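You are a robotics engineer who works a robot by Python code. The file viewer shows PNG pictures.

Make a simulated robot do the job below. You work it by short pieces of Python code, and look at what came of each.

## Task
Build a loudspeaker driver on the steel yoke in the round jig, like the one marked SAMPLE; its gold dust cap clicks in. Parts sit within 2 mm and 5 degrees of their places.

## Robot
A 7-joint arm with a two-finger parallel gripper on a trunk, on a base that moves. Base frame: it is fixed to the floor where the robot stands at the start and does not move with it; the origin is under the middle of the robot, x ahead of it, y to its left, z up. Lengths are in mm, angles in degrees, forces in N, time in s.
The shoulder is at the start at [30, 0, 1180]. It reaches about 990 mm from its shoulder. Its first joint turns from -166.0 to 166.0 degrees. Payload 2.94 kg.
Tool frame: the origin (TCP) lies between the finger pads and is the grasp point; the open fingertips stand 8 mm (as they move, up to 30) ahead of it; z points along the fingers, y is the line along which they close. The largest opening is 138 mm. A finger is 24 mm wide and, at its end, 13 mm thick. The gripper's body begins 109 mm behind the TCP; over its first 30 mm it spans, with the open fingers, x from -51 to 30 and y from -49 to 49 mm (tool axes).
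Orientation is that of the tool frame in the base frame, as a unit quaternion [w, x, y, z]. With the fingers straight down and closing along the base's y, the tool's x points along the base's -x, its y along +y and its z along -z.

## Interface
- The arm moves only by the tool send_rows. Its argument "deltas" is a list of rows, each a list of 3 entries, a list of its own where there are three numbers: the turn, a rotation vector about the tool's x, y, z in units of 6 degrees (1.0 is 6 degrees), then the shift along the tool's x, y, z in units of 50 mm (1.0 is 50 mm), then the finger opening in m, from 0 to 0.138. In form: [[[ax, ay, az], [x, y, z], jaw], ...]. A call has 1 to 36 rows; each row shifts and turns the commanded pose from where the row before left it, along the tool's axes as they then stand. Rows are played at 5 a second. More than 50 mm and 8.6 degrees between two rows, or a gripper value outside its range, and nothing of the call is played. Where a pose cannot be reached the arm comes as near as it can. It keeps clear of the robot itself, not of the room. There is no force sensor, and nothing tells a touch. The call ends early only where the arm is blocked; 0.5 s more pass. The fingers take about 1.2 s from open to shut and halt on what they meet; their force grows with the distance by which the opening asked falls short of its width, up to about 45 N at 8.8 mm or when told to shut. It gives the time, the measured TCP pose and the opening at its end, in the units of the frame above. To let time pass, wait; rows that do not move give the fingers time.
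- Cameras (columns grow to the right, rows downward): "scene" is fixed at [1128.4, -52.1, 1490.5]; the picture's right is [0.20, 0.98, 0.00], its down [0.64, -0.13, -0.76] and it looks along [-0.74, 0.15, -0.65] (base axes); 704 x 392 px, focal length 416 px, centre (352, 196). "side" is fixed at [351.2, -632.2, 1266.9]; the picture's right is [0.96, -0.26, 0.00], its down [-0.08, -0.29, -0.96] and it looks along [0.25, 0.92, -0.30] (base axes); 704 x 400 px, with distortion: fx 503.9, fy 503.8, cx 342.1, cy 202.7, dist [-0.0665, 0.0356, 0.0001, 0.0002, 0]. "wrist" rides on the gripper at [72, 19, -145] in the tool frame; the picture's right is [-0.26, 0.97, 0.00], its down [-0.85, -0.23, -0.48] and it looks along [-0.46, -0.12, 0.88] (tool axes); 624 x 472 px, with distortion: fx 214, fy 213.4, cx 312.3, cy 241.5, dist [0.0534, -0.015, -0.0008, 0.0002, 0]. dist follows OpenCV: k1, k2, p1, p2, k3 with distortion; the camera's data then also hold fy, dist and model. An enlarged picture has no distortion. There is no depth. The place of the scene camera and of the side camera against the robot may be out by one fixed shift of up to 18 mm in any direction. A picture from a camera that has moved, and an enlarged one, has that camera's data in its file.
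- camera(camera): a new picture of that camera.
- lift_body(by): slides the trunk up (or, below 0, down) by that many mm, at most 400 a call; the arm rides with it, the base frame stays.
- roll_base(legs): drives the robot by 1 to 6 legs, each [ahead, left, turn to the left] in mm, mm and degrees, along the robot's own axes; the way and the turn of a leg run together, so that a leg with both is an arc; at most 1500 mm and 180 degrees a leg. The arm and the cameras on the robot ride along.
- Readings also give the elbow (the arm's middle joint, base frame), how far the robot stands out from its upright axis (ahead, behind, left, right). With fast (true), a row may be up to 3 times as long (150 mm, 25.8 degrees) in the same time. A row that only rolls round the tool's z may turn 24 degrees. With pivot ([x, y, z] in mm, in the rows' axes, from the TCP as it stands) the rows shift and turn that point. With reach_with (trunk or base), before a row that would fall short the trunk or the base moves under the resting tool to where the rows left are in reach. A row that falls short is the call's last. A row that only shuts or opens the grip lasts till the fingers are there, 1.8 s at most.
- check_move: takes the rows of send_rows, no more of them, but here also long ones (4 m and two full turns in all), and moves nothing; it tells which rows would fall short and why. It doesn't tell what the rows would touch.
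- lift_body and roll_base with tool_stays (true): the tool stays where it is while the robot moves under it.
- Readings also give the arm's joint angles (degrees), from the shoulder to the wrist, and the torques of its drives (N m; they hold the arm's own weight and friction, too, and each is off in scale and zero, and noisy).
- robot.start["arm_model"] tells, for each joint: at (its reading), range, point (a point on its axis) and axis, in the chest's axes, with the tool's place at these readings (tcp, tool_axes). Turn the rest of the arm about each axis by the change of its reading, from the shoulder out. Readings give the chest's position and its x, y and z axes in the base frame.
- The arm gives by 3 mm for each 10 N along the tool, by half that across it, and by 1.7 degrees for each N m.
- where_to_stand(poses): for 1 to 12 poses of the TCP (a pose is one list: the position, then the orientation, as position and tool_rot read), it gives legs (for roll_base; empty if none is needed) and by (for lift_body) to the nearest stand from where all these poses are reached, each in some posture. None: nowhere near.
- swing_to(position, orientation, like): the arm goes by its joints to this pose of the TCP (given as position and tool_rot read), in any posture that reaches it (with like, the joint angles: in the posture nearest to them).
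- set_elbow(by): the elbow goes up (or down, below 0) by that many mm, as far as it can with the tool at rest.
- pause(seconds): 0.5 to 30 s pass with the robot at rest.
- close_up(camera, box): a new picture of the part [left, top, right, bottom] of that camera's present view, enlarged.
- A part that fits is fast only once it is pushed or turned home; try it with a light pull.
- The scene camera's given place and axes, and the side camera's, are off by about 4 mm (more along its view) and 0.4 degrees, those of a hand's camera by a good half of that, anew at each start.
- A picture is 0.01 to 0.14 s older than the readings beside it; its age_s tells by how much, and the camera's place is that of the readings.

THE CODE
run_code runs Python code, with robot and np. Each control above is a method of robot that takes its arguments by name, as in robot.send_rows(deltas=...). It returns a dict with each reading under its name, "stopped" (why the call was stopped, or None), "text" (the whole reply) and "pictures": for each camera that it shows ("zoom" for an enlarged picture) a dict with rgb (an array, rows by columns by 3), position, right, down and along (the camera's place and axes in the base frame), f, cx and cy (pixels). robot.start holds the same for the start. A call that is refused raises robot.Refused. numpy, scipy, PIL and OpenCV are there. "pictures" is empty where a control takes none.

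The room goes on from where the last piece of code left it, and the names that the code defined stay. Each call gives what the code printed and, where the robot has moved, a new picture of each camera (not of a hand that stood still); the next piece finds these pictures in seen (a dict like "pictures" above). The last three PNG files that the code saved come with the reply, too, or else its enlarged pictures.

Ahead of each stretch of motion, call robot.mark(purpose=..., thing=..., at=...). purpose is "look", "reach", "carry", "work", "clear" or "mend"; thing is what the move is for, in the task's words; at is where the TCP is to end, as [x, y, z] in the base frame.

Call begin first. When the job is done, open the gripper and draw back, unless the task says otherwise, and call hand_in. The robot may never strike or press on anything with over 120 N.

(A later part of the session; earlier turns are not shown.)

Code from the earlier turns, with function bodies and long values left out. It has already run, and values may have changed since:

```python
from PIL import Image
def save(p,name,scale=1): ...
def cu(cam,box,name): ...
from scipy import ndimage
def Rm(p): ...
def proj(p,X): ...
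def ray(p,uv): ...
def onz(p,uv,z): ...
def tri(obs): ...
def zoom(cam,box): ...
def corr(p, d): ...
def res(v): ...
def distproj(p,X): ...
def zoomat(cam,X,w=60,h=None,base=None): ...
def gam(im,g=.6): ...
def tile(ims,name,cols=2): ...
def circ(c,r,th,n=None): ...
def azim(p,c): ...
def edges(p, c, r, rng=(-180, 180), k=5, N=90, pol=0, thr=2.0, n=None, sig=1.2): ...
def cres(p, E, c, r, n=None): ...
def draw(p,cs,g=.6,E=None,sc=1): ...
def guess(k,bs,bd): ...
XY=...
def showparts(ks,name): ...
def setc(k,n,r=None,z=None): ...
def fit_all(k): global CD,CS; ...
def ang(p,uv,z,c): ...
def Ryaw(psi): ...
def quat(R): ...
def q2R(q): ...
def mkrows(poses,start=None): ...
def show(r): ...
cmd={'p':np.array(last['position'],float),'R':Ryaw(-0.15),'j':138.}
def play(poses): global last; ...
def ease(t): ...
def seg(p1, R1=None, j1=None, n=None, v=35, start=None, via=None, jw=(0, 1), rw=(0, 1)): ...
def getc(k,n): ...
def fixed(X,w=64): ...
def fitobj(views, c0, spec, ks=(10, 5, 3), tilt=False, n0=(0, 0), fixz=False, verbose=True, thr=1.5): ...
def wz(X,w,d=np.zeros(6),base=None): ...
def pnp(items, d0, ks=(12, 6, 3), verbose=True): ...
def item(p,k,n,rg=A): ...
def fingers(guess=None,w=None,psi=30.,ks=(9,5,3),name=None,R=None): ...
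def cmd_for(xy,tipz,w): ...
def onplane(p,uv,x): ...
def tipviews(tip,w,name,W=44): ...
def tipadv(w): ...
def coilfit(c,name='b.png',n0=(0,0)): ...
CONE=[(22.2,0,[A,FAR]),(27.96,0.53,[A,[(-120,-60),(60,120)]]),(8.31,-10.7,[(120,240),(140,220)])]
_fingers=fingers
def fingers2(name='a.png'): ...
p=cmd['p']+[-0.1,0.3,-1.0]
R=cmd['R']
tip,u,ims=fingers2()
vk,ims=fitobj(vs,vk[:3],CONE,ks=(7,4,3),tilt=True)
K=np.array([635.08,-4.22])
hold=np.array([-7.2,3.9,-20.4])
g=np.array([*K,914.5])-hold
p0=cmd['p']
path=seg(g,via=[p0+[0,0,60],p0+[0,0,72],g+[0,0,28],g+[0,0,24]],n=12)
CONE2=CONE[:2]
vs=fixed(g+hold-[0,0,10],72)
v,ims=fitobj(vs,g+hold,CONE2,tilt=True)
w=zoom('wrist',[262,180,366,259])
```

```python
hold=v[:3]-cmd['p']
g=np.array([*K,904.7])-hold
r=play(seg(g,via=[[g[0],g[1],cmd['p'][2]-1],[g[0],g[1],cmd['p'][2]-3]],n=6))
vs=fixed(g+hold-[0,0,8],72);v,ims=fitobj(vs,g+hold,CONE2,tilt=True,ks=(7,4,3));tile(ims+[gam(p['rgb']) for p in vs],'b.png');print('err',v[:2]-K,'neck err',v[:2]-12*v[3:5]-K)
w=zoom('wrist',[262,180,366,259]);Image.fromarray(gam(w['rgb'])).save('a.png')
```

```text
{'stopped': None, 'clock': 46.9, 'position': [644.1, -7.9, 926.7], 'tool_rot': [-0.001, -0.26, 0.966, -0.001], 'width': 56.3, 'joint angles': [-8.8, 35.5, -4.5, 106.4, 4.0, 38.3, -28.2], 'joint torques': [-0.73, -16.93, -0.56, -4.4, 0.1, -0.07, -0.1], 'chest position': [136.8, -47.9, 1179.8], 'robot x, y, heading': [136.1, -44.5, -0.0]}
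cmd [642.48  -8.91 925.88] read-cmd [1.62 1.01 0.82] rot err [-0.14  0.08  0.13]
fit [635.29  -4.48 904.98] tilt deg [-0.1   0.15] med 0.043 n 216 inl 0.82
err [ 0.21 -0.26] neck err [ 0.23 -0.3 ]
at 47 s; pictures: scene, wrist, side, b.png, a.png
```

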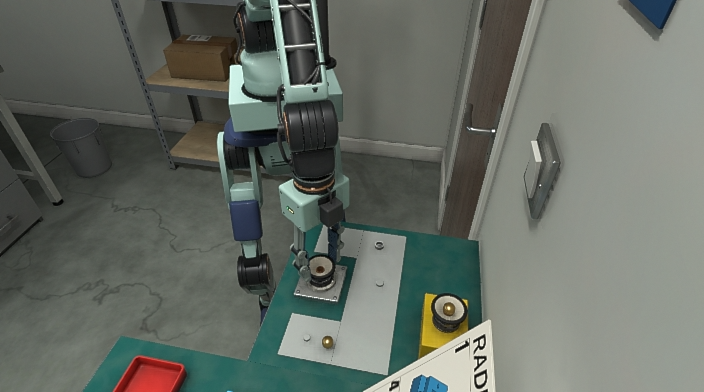

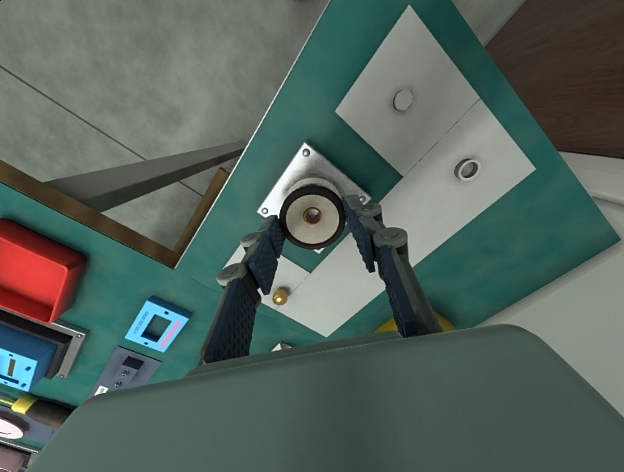

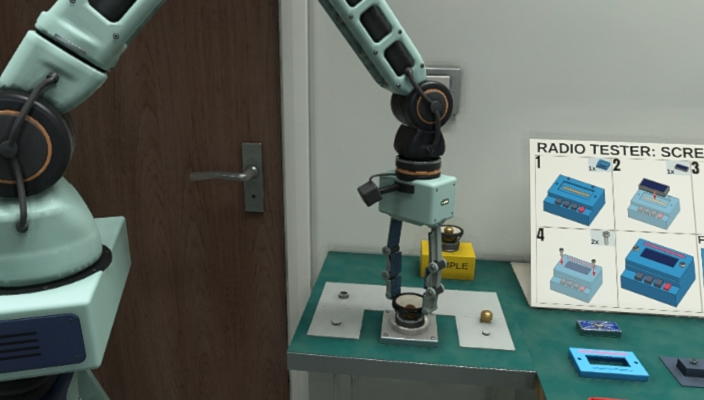

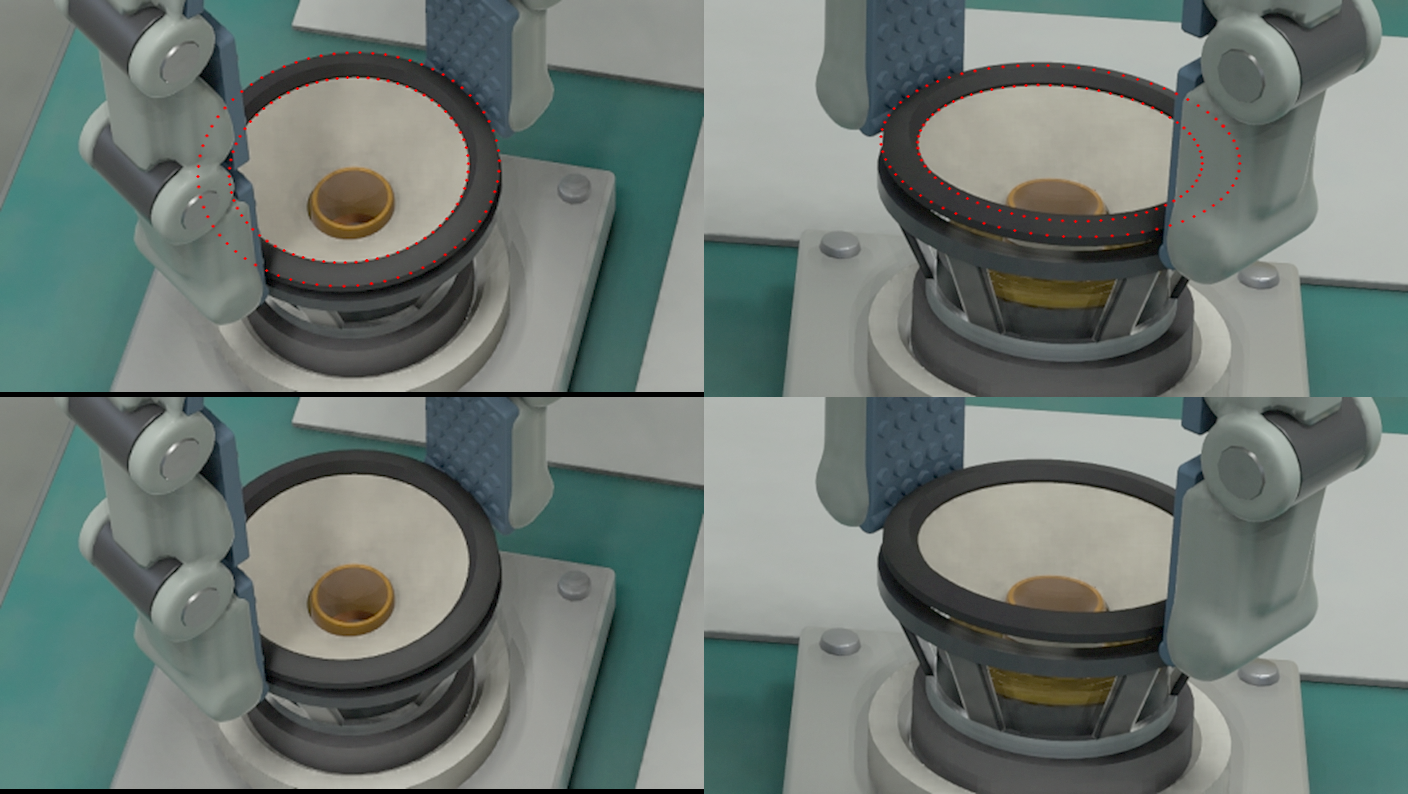

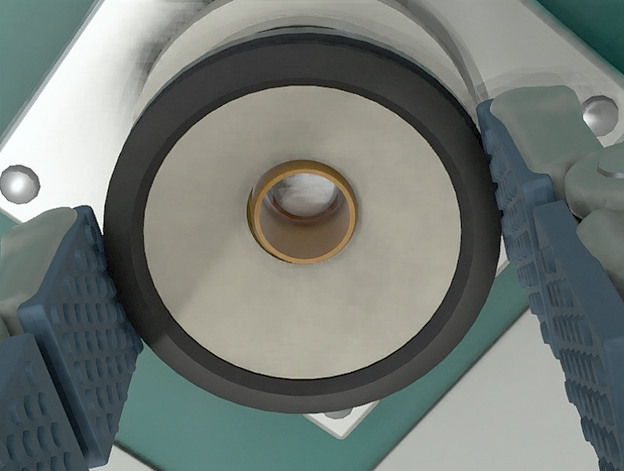

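```python
p0=cmd['p'];R=cmd['R']
robot.mark(purpose='clear',thing='cone',at=[float(p0[0]),float(p0[1]),float(p0[2]+15)])
r=play([(p0,R,59.5),(p0,R,63)])
vs=fixed([*K,894],72);v,ims=fitobj(vs,[*K,902.1],CONE2,tilt=True,ks=(7,4,3));tile(ims+[gam(p['rgb']) for p in vs],'b.png');print('err',v[:2]-K)
cp=fixed([*XY['cap'],865],36)
ims=[]
for p in cp:
    ims.append(draw(p,[([*XY['cap'],861.35],9.35),([*XY['cap'],871.3],9.35),([*XY['cap'],876.3],3),([*XY['cap'],858],6.5),([*XY['cap'],855.6],5)],sc=1))
tile(ims+[gam(p['rgb']) for p in cp],'a.png')
```

```text
{'stopped': None, 'clock': 47.5, 'position': [643.9, -7.9, 926.6], 'tool_rot': [-0.001, -0.259, 0.966, 0.0], 'width': 62.6, 'joint angles': [-8.7, 35.5, -4.5, 106.5, 4.1, 38.3, -28.3], 'joint torques': [-1.3, -17.33, -0.74, -5.17, 0.07, 0.03, -0.02], 'chest position': [136.8, -48.0, 1179.7], 'robot x, y, heading': [136.1, -44.6, -0.0]}
cmd [642.48  -8.91 925.88] read-cmd [1.42 1.01 0.72] rot err [-0.03  0.11  0.02]
fit [635.09  -4.3  901.98] tilt deg [-0.15  0.24] med 0.034 n 224 inl 0.87
err [ 0.01 -0.08]
at 48 s; pictures: scene, wrist, side, b.png, a.png
```

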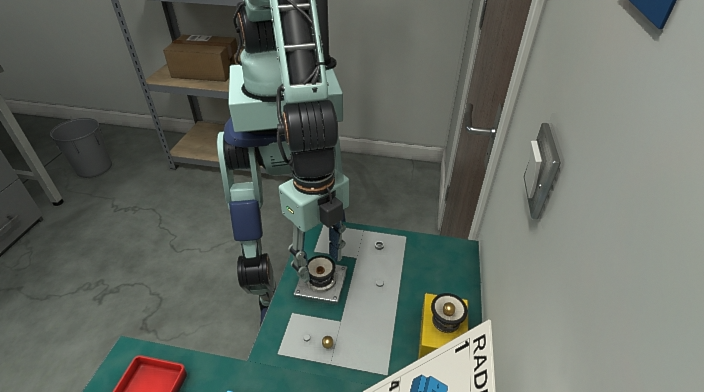

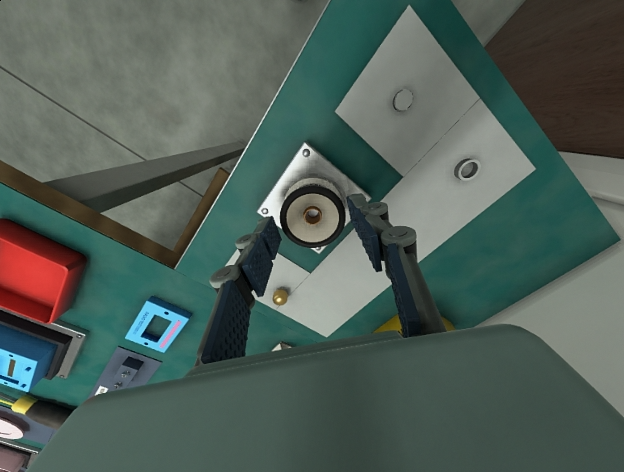

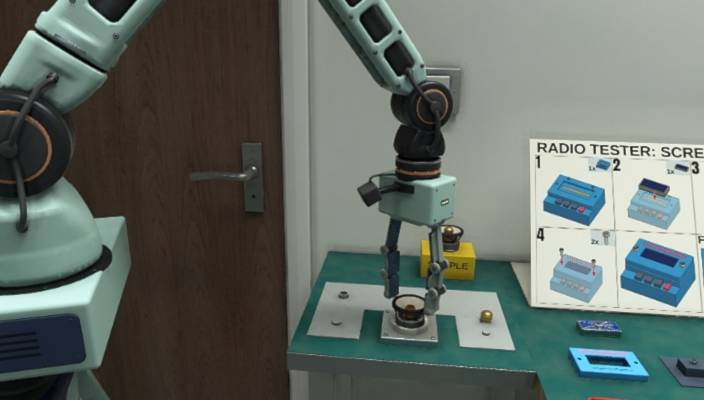

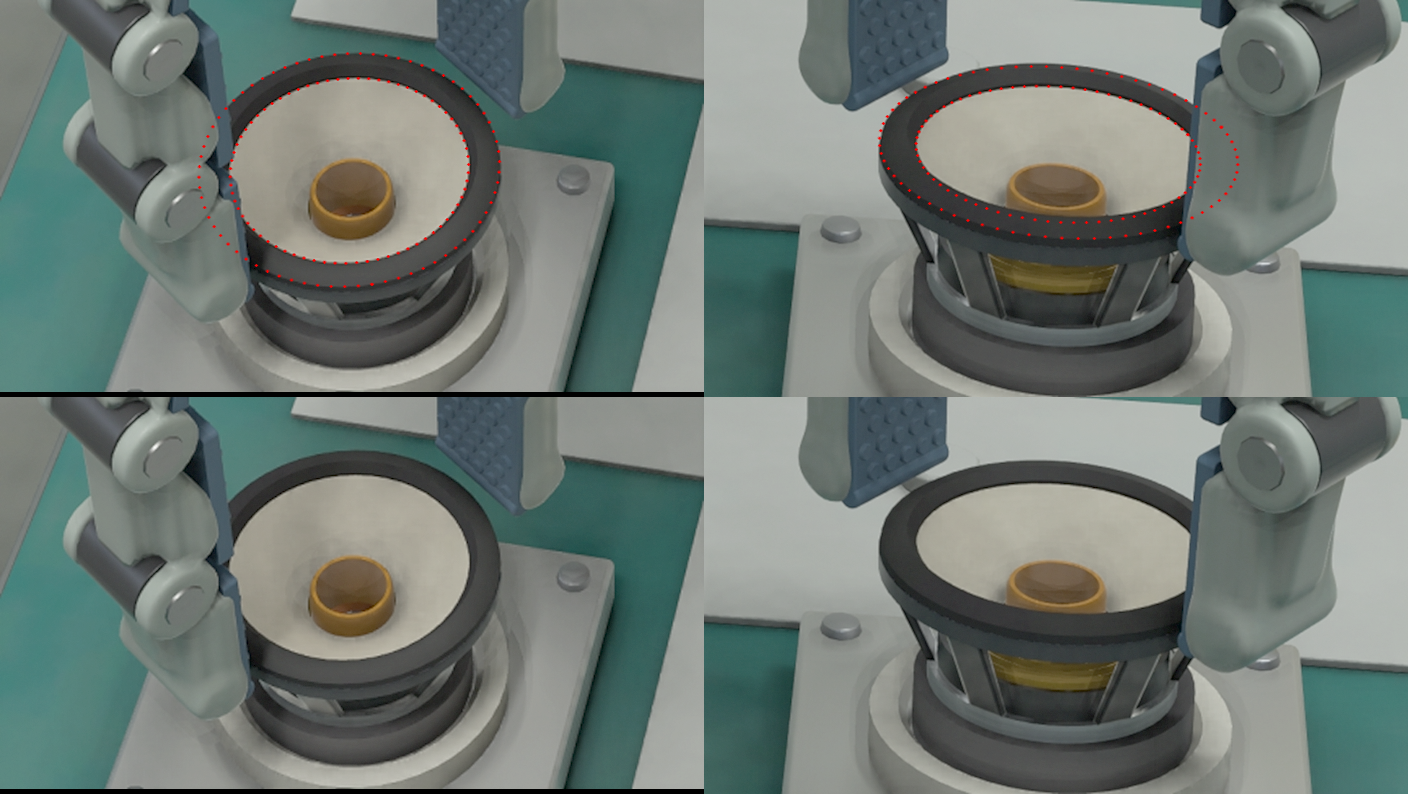

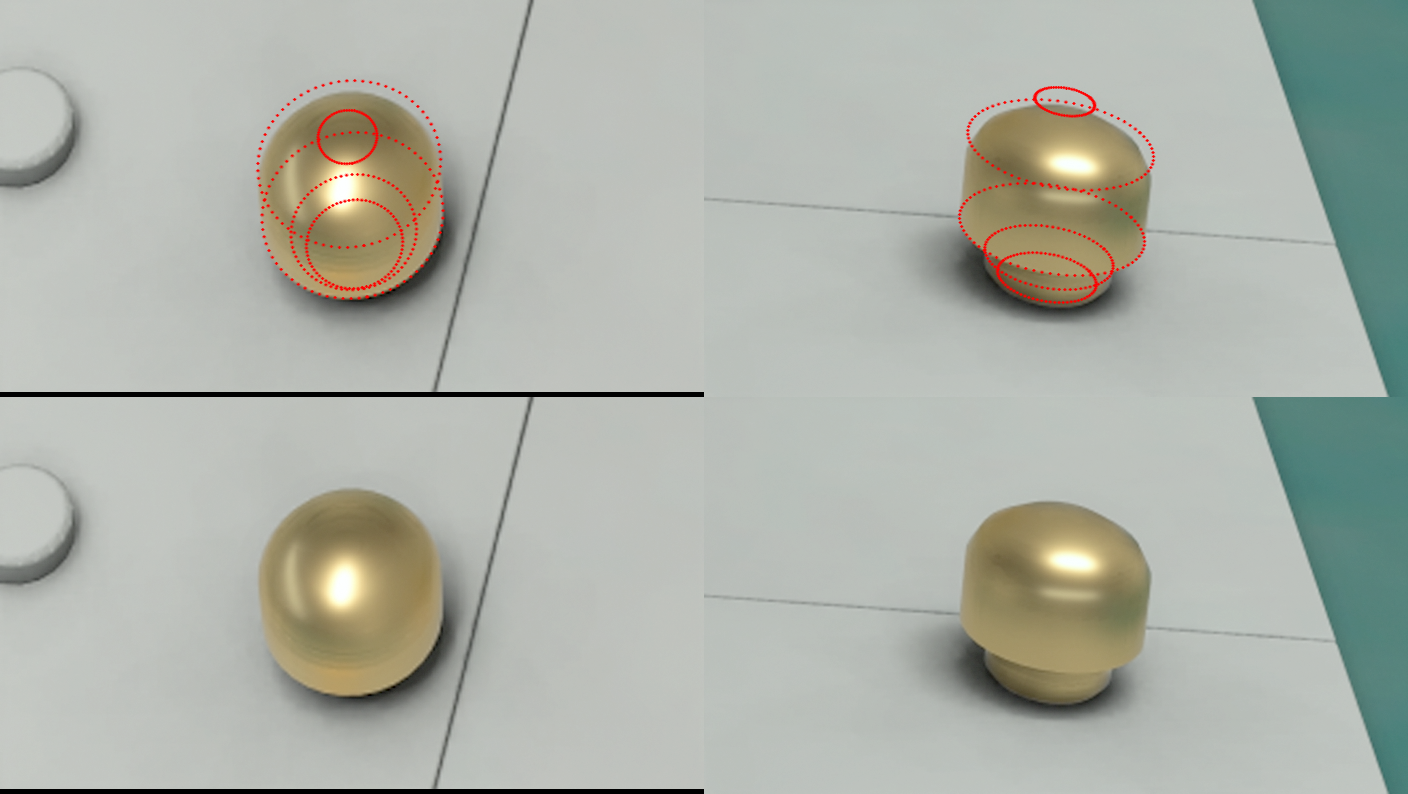

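```python
def goldmask(p):
    im=ndimage.gaussian_filter(p['rgb'].astype(float),(1,1,0));m=((im[...,0]-im[...,2])/(im.sum(-1)/3+10)>0.22)
    m=ndimage.binary_fill_holes(m);l,n=ndimage.label(m);return l==l[m.shape[0]//2,m.shape[1]//2]
ms=[goldmask(p) for p in cp]
th=np.linspace(0,2*np.pi,90)
for z in np.arange(855,877,1.0):
    out=[]
    for p,m in zip(cp,ms):
        best=0
        for rr in np.arange(0.2,11,.05):
            uv=(proj(p,circ([*XY['cap'],z],rr,th))).astype(int)
            if m[uv[:,1],uv[:,0]].all(): best=rr
            else: break
        out.append(round(best,2))
    print(z,out)
tile([np.dstack([m*255]*3).astype(np.uint8) for m in ms],'a.png')
sp=fixed([*XY['sample'],940],50);tile([draw(p,[([*XY['sample'],933.6],9.35),([*XY['sample'],940.7],9.35),([*XY['sample'],946.4],3),([*XY['sample'],941.3],24.5)]) for p in sp],'b.png')
```

```text
855.0 [np.float64(6.0), np.float64(4.8)]
856.0 [np.float64(6.6), np.float64(5.9)]
857.0 [np.float64(7.1), np.float64(6.05)]
858.0 [np.float64(7.65), np.float64(6.4)]
859.0 [np.float64(8.2), np.float64(7.05)]
860.0 [np.float64(8.75), np.float64(8.0)]
861.0 [np.float64(9.1), np.float64(9.1)]
862.0 [np.float64(9.2), np.float64(9.2)]
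863.0 [np.float64(9.25), np.float64(9.2)]
864.0 [np.float64(9.25), np.float64(9.15)]
865.0 [np.float64(9.3), np.float64(9.15)]
866.0 [np.float64(9.35), np.float64(9.15)]
867.0 [np.float64(9.3), np.float64(9.15)]
868.0 [np.float64(9.25), np.float64(9.15)]
869.0 [np.float64(9.0), np.float64(8.95)]
870.0 [np.float64(8.6), np.float64(8.55)]
871.0 [np.float64(8.05), np.float64(7.75)]
872.0 [np.float64(7.5), np.float64(6.6)]
873.0 [np.float64(6.9), np.float64(4.9)]
874.0 [np.float64(6.3), np.float64(3.0)]
875.0 [np.float64(5.7), np.float64(1.15)]
876.0 [np.float64(5.1), 0]
at 48 s; pictures: a.png, b.png
```

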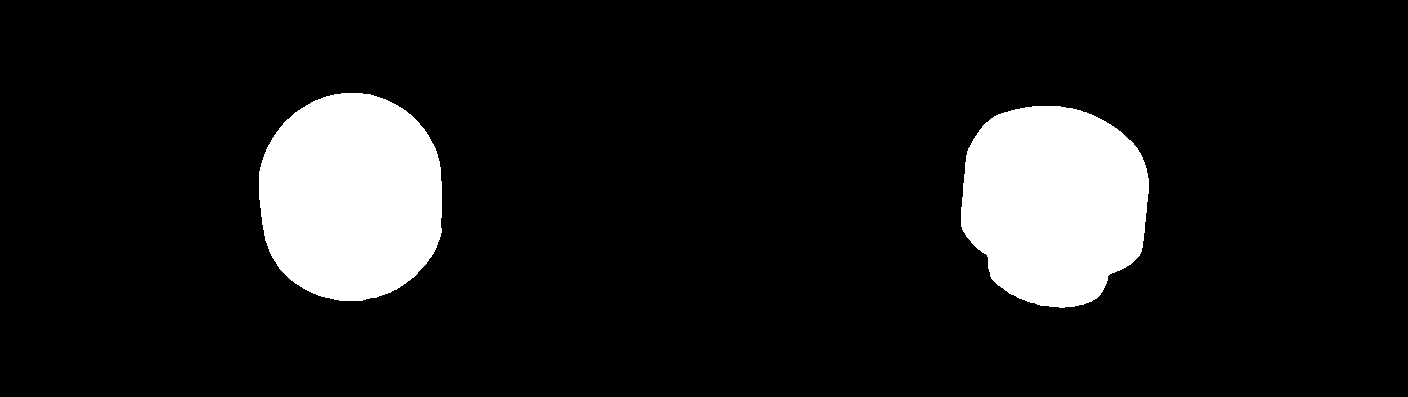

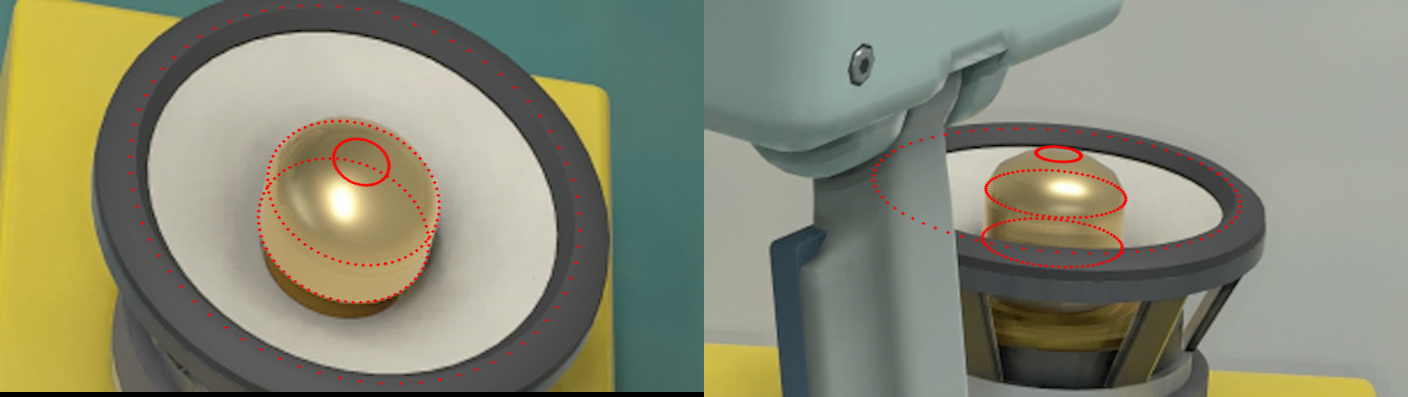

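```python
OFF=np.array([-8.6,3.5,4.7]);p0=cmd['p']
g=cmd_for(XY['cap'],882,30)
path=seg(g,None,30,via=[p0+[0,0,32],p0+[0,0,36],g+[0,0,48]],n=11,jw=(.36,.8))
for P,_,j in path: print(round(np.hypot(*((P+OFF)[:2]-K)),1),round((P+OFF)[2]-30,1),round(j),end=' | ')
robot.mark(purpose='reach',thing='gold dust cap',at=[float(g[0]),float(g[1]),float(g[2]-18)])
r=play(path)
tip,u,ims=fingers2()
CAP=[(9.3,0,[(-75,75),(-85,85)]),(9.25,7.1,[(110,250),None]),(5.9,-5.45,[None,(-60,60)])]
vs=fixed([*XY['cap'],868],56);vp,ims=fitobj(vs,[*XY['cap'],861.35],CAP,ks=(7,4,3))
vs=fixed([*K,894],72);v,ims2=fitobj(vs,[*K,902.0],CONE2,tilt=True,ks=(5,3));tile(ims+ims2,'c.png')
```

```text
1.7 904.5 63 | 1.3 915.1 63 | 11.1 925.8 63 | 30.6 928.5 63 | 52.5 926.9 56 | 74.9 922.6 49 | 95.8 915.8 42 | 113.3 906.6 35 | 124.7 895.5 30 | 128.8 885.7 30 | 129.1 881.8 30 | {'stopped': None, 'clock': 50.2, 'position': [772.8, -14.5, 908.5], 'tool_rot': [0.002, -0.26, 0.966, 0.002], 'width': 29.8, 'joint angles': [-5.5, 53.2, -3.7, 74.6, 4.0, 52.2, -29.3], 'joint torques': [-1.82, -22.94, -0.7, -6.34, 0.07, -0.08, -0.02], 'chest position': [136.8, -48.0, 1179.7], 'robot x, y, heading': [136.1, -44.6, -0.0]}
cmd [772.56 -15.88 907.15] read-cmd [0.24 1.38 1.35] rot err [ 0.28 -0.16  0.13]
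coarse OFF [-9.6  4.   5.2] 12.5
fingers: tip centre [762.97 -11.65 882.41] gap 30.03 dyaw,roll [ 0.25 -0.21] inl 0.98 OFF now [-9.54  4.13  5.1 ]
fit [763.98 -12.37 861.19] tilt deg [0. 0.] med 0.042 n 140 inl 0.89
fit [635.43  -4.04 901.81] tilt deg [0.2  0.19] med 0.056 n 153 inl 0.67
at 50 s; pictures: scene, wrist, side, a.png, c.png
```

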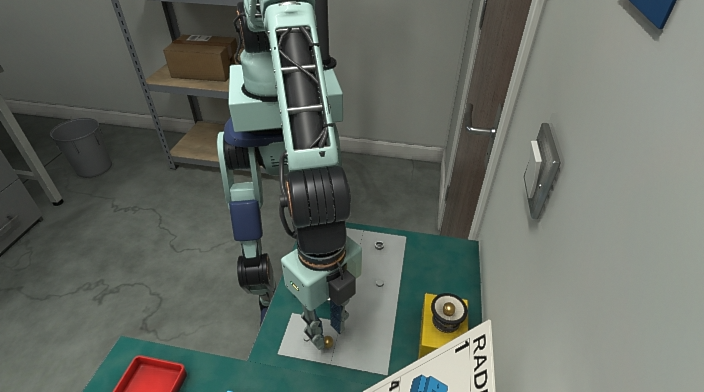

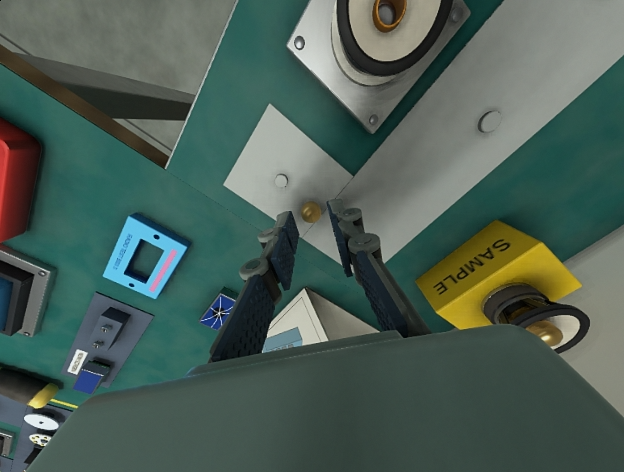

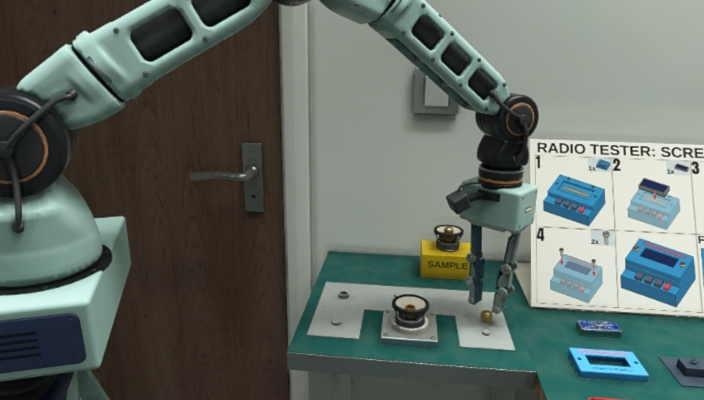

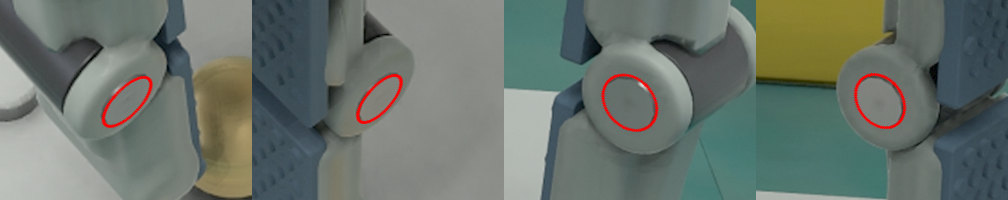

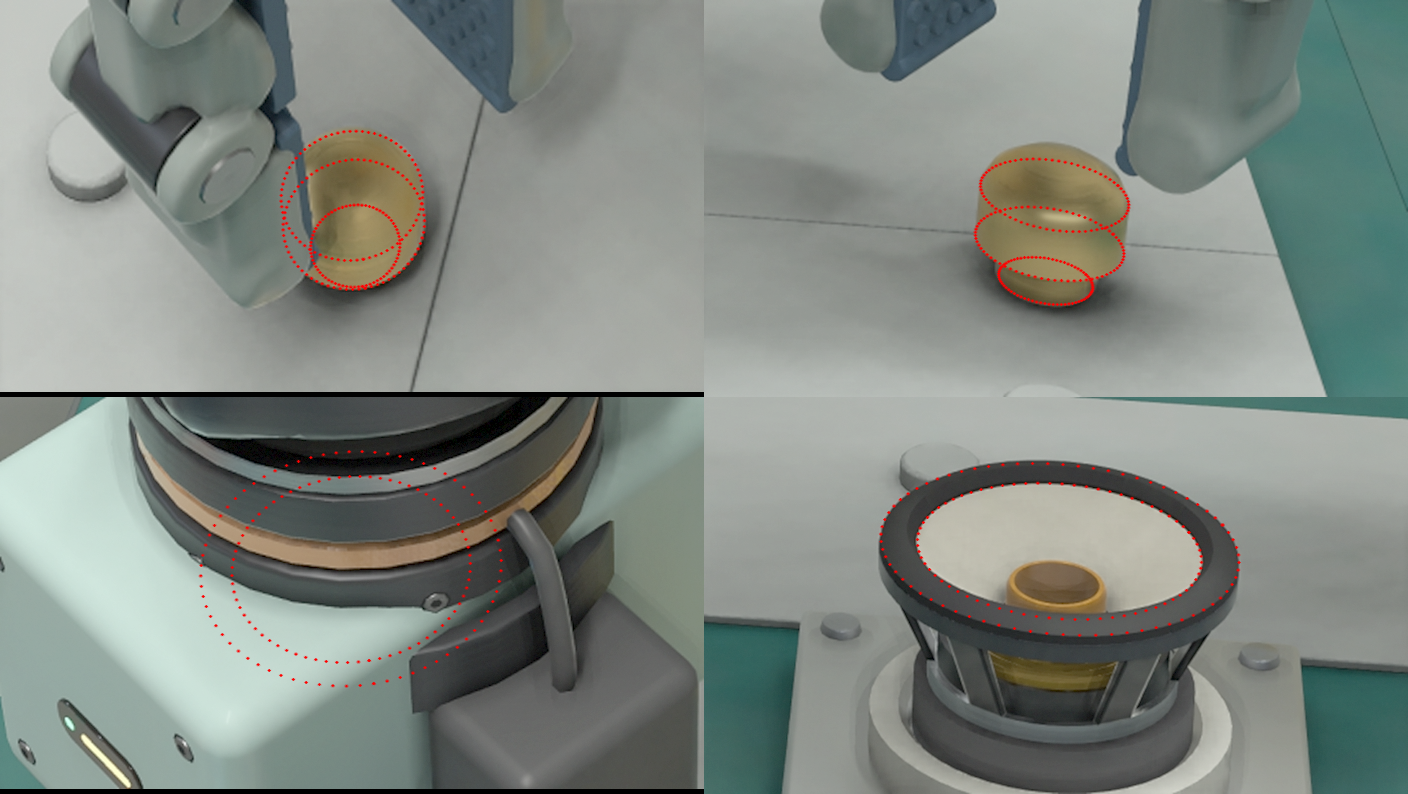

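```python
OFF=np.array([-9.54,4.13,5.1])
g=cmd['p']+np.array([vp[0],vp[1],863.1])-tip
r=play(seg(g,via=[[g[0],g[1],cmd['p'][2]-3]],n=5))
tip,u,ims=fingers2()
vs=fixed([*XY['cap'],868],56);vp,ims=fitobj(vs,vp[:3],CAP,ks=(5,3));tile(ims,'b.png')
```

```text
{'stopped': None, 'clock': 51.4, 'position': [773.8, -14.8, 888.8], 'tool_rot': [0.002, -0.26, 0.966, 0.002], 'width': 29.8, 'joint angles': [-5.4, 55.3, -3.5, 74.1, 4.0, 50.6, -29.4], 'joint torques': [-1.01, -21.75, -0.66, -6.45, 0.08, -0.1, -0.07], 'chest position': [136.9, -48.0, 1179.7], 'robot x, y, heading': [136.1, -44.6, -0.0]}
cmd [773.58 -16.59 887.84] read-cmd [0.22 1.79 0.96] rot err [ 0.28 -0.16  0.13]
coarse OFF [-12.04   0.63   7.85] 12.39
fingers: tip centre [761.52 -15.94 865.71] gap 29.94 dyaw,roll [-0.07  0.04] inl 1.0 OFF now [-12.06   0.67   7.72]
fit [763.99 -12.36 861.19] tilt deg [0. 0.] med 0.049 n 141 inl 0.84
at 51 s; pictures: scene, wrist, side, a.png, b.png
```

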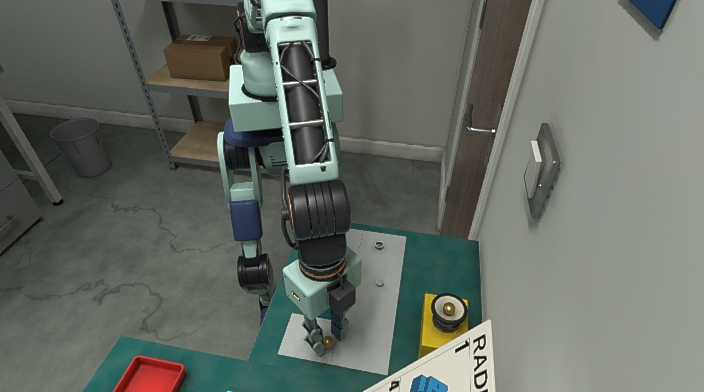

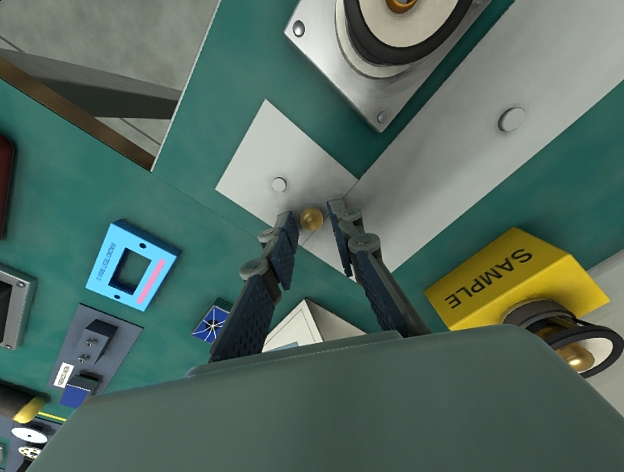

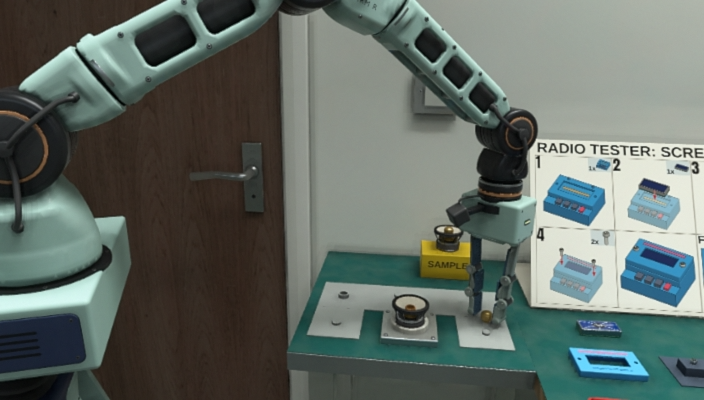

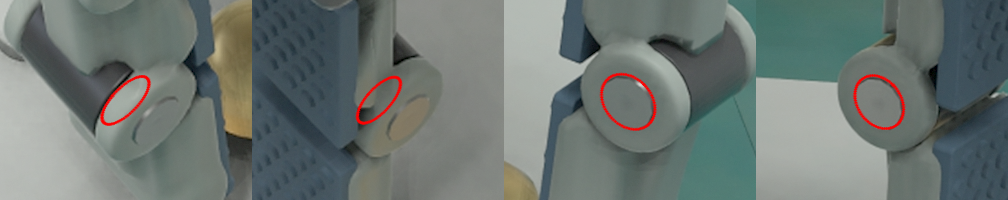

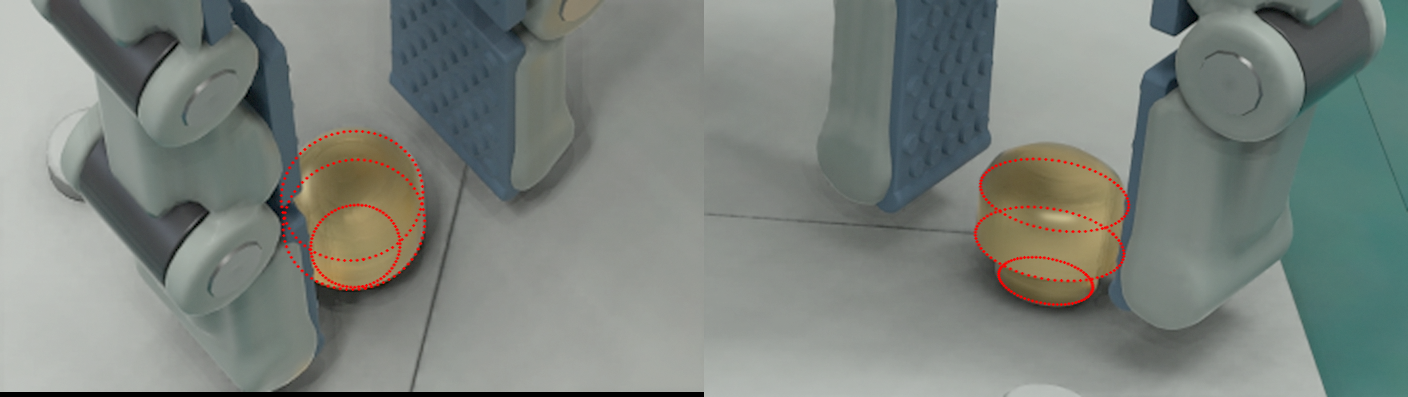

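```python
tip,u,ims=_fingers(guess=cmd['p']+OFF,name='a.png',ks=(4,3,2.5))
```

```text
fingers: tip centre [763.98 -12.13 862.92] gap 30.01 dyaw,roll [-0.41  0.28] inl 0.94 OFF now [-9.67  4.6   4.92]
at 51 s; pictures: a.png
```

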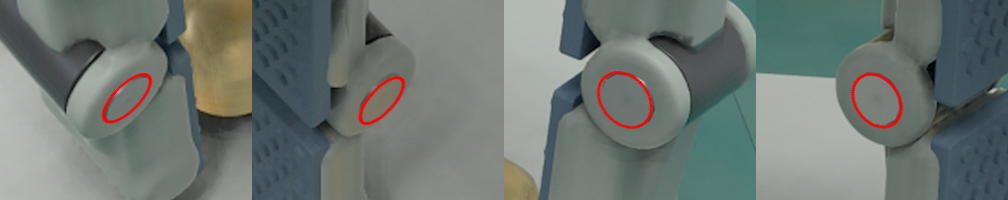

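```python
p=cmd['p'];R=cmd['R']
r=play([(p,R,24),(p,R,19),(p,R,14)])
OFF=np.array([-9.6,4.4,4.95])
tip,u,ims=_fingers(guess=cmd['p']+OFF,name='c.png',ks=(4,3,2.5))
vs=fixed([*XY['cap'],868],56);vp,ims=fitobj(vs,vp[:3],CAP,ks=(5,3));tile(ims+[gam(p['rgb']) for p in vs],'b.png')
Wcap0=zoom('wrist',[262,180,366,259]);Image.fromarray(gam(Wcap0['rgb'])).save('a.png')
```

```text
{'stopped': None, 'clock': 52.5, 'position': [773.8, -14.8, 888.8], 'tool_rot': [0.002, -0.26, 0.966, 0.002], 'width': 18.8, 'joint angles': [-5.4, 55.3, -3.5, 74.0, 4.0, 50.6, -29.4], 'joint torques': [-1.39, -22.31, -0.82, -6.18, 0.08, -0.03, -0.06], 'chest position': [136.8, -48.0, 1179.7], 'robot x, y, heading': [136.1, -44.6, -0.0]}
cmd [773.58 -16.59 887.84] read-cmd [0.22 1.79 0.96] rot err [ 0.28 -0.16  0.13]
fingers: tip centre [764.44 -12.25 863.44] gap 18.39 dyaw,roll [0.21 0.46] inl 0.91 OFF now [-9.26  4.54  4.82]
fit [763.73 -11.91 861.22] tilt deg [0. 0.] med 0.051 n 109 inl 0.83
at 53 s; pictures: scene, wrist, side, c.png, b.png, a.png
```

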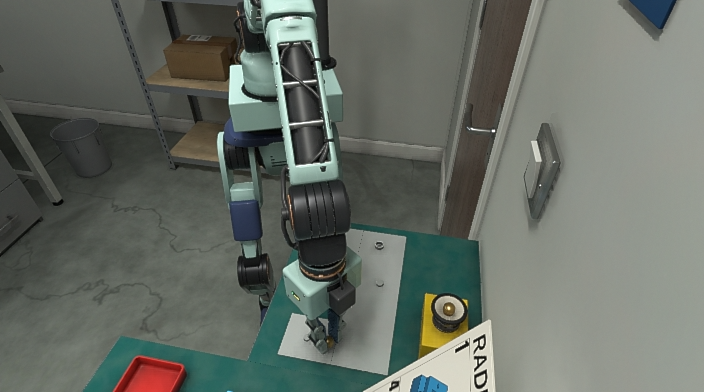

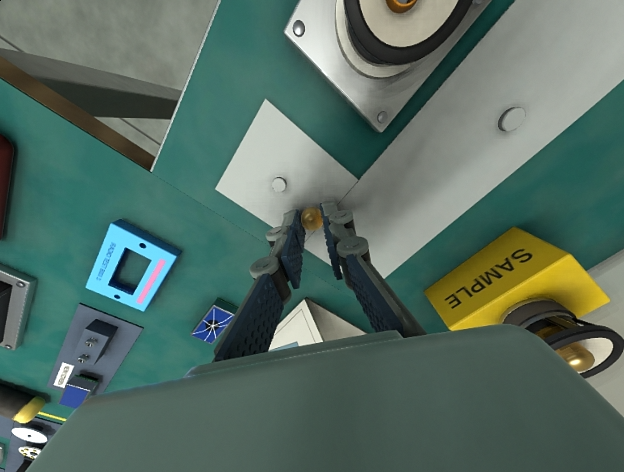

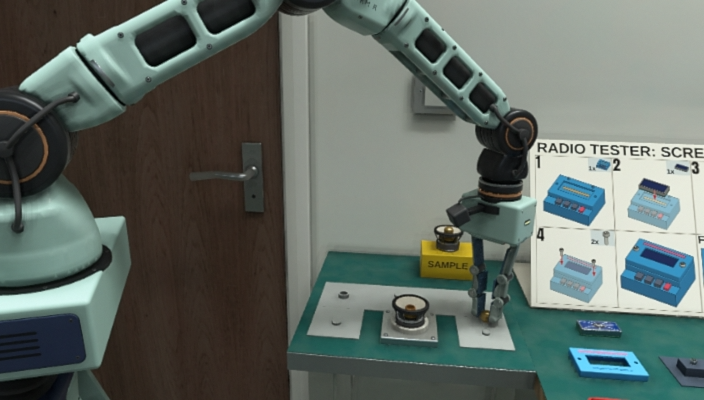

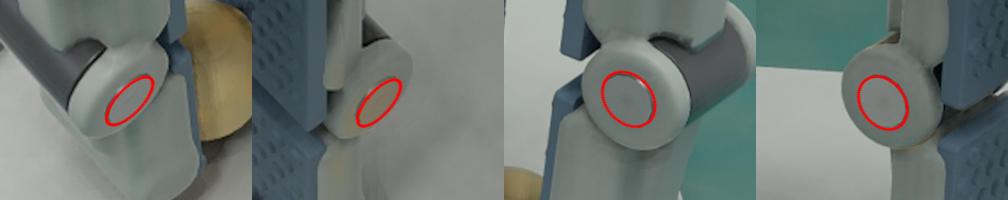

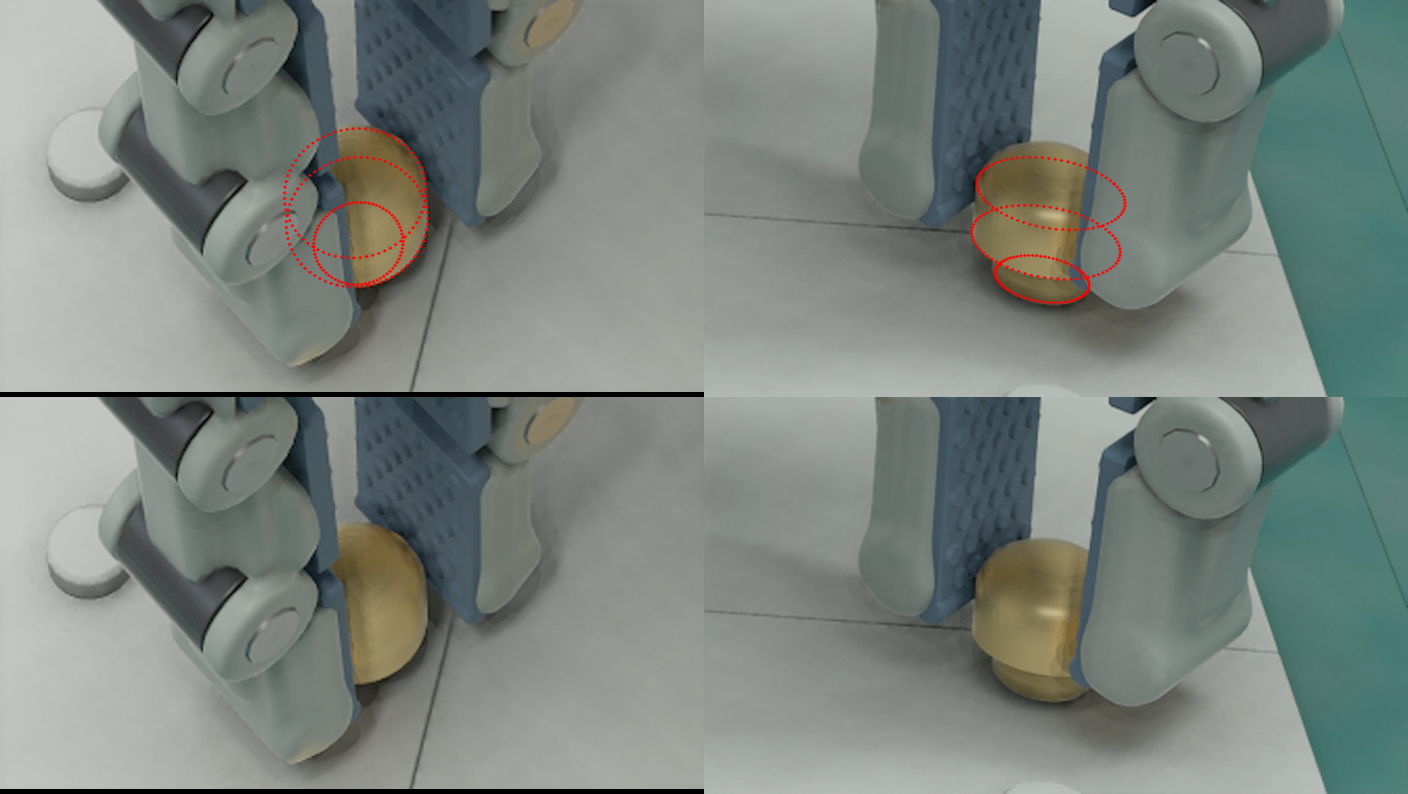

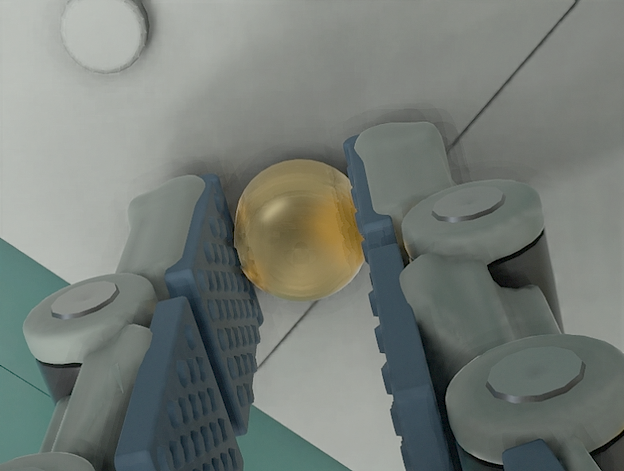

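```python
K=np.array([635.05,-4.24])
hold=vp[:3]-cmd['p'];print(hold)
hold=np.array([-7.5,4.0,-26.9])
g=np.array([*K,910.0])-hold
p0=cmd['p']
path=seg(g,via=[p0+[0,0,58],p0+[0,0,70],g+[0,0,28],g+[0,0,24]],n=12)
for P,_,_ in path: print(round(np.hypot(*((P+hold)[:2]-K)),1),round((P+hold)[2]-5.7,1),end=' | ')
robot.mark(purpose='carry',thing='gold dust cap',at=[float(g[0]),float(g[1]),float(g[2]-10)])
r=play(path)
OFF=np.array([-7.2,3.9,4.6])
tip,u,ims=_fingers(guess=cmd['p']+OFF,name='c.png',ks=(6,4,3))
vs=fixed(g+hold-[0,0,2],56);v,ims=fitobj(vs,g+hold,CAP,ks=(8,5,3));tile(ims+[gam(p['rgb']) for p in vs],'b.png');print('err',v[:2]-K)
w=zoom('wrist',[262,180,366,259]);tile([gam(Wcap0['rgb']),gam(w['rgb'])],'a.png')
```

```text
[ -9.85   4.69 -26.61]
131.3 858.9 | 131.1 869.1 | 129.3 884.4 | 120.8 901.4 | 102.8 913.7 | 80.7 920.6 | 57.8 924.1 | 36.0 925.3 | 16.7 923.8 | 3.0 917.5 | 0.0 908.0 | 0.0 904.3 | {'stopped': None, 'clock': 55.4, 'position': [643.3, -7.1, 936.8], 'tool_rot': [-0.002, -0.26, 0.966, -0.001], 'width': 18.8, 'joint angles': [-7.9, 34.3, -3.4, 106.4, 2.8, 39.5, -27.2], 'joint torques': [-1.33, -17.05, -0.6, -5.26, 0.09, 0.08, -0.07], 'chest position': [136.9, -48.0, 1179.7], 'robot x, y, heading': [136.1, -44.6, -0.0]}
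cmd [642.55  -8.24 936.9 ] read-cmd [ 0.75  1.14 -0.1 ] rot err [-0.17  0.19  0.13]
fingers: tip centre [634.89  -4.73 911.04] gap 18.28 dyaw,roll [-0.06  0.22] inl 0.88 OFF now [-7.72  3.61  3.36]
fit [635.67  -4.34 910.85] tilt deg [ 0. -0.] med 0.158 n 87 inl 0.6
err [ 0.62 -0.1 ]
at 55 s; pictures: scene, wrist, side, c.png, b.png, a.png
```

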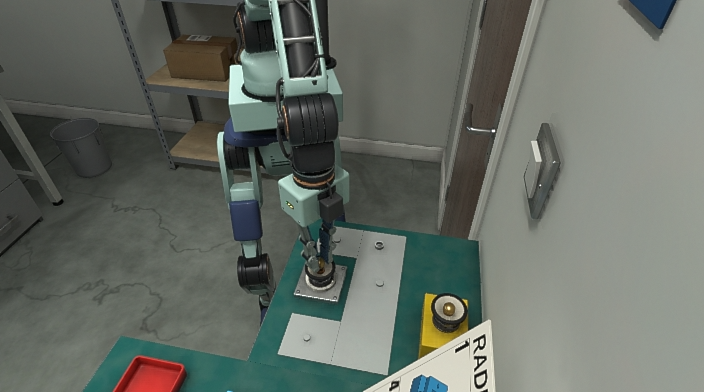

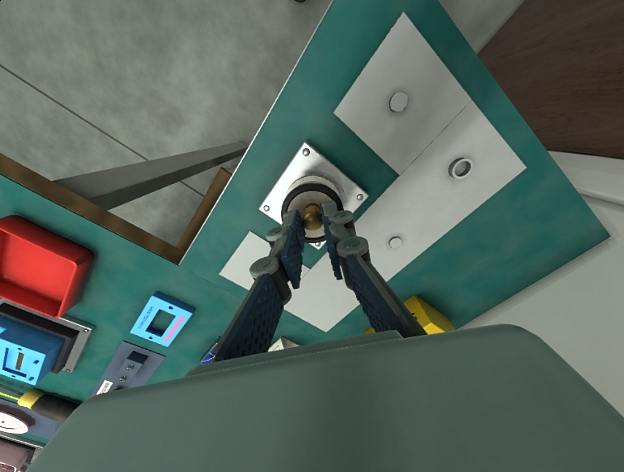

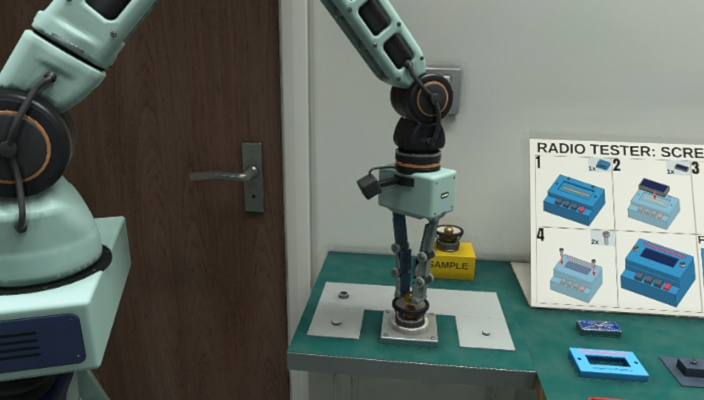

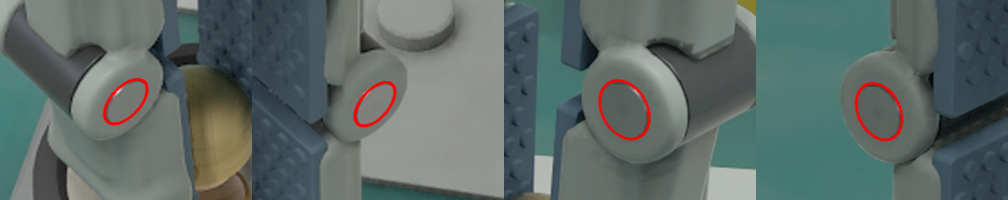

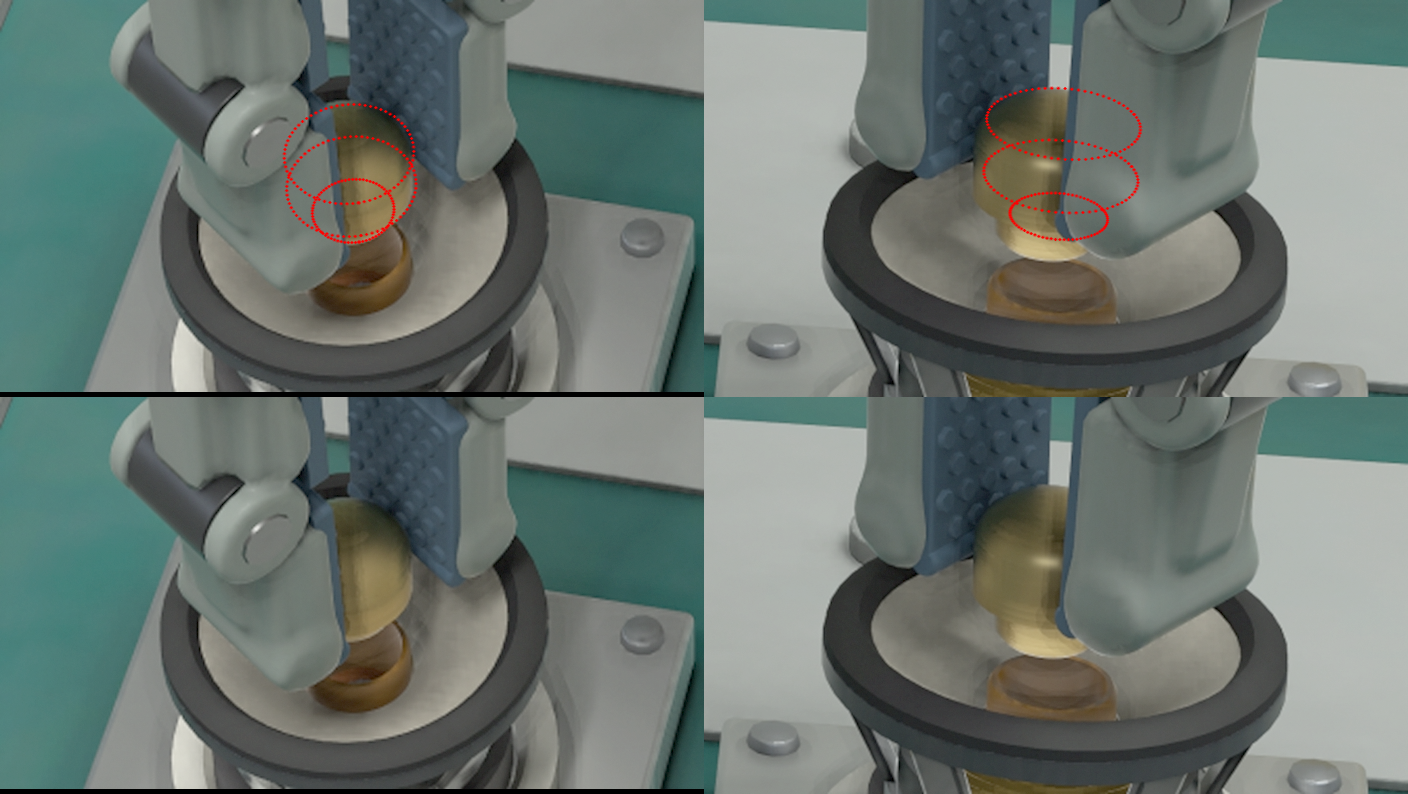

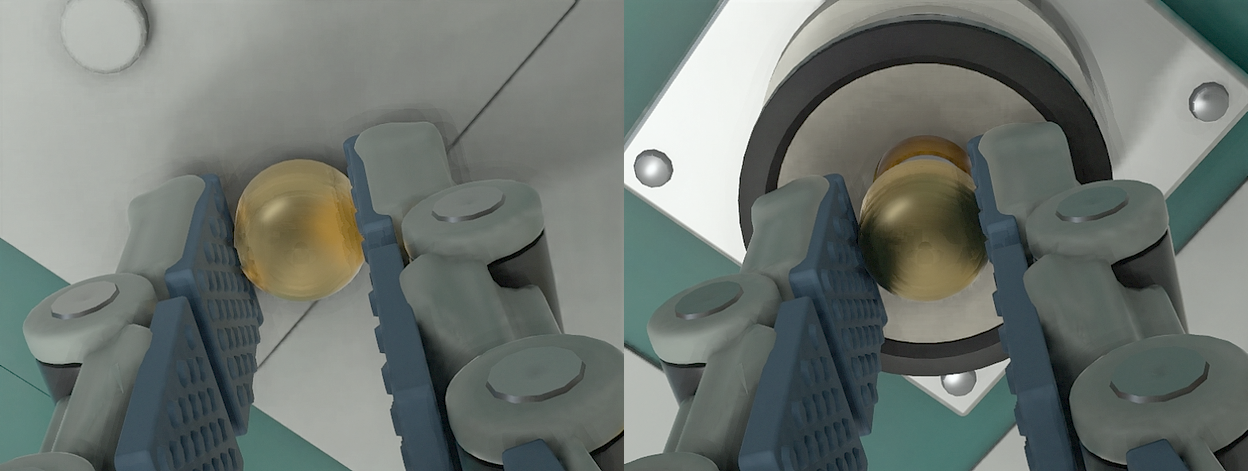

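```python
CAP2=[(9.3,0,[(0,80),(-85,0)]),(9.25,7.1,[(100,185),None]),(5.9,-5.45,[None,(-70,30)])]
vs=fixed(tip-[0,0,4],50);v,ims=fitobj(vs,tip+[-0.3,0.1,-2.25],CAP2,ks=(6,4,3));print('err',v[:2]-K)
vt,ims2=fitobj(vs,[*K,896.18],[(6.68,0,[(-60,100),(-110,110)]),],ks=(4,3),fixz=True)
tile(ims+ims2,'b.png')
```

```text
fit [634.22  -4.7  908.48] tilt deg [0. 0.] med 0.072 n 90 inl 0.87
err [-0.83 -0.46]
fit [635.28  -4.32 896.18] tilt deg [-0. -0.] med 0.073 n 95 inl 0.92
at 55 s; pictures: b.png
```

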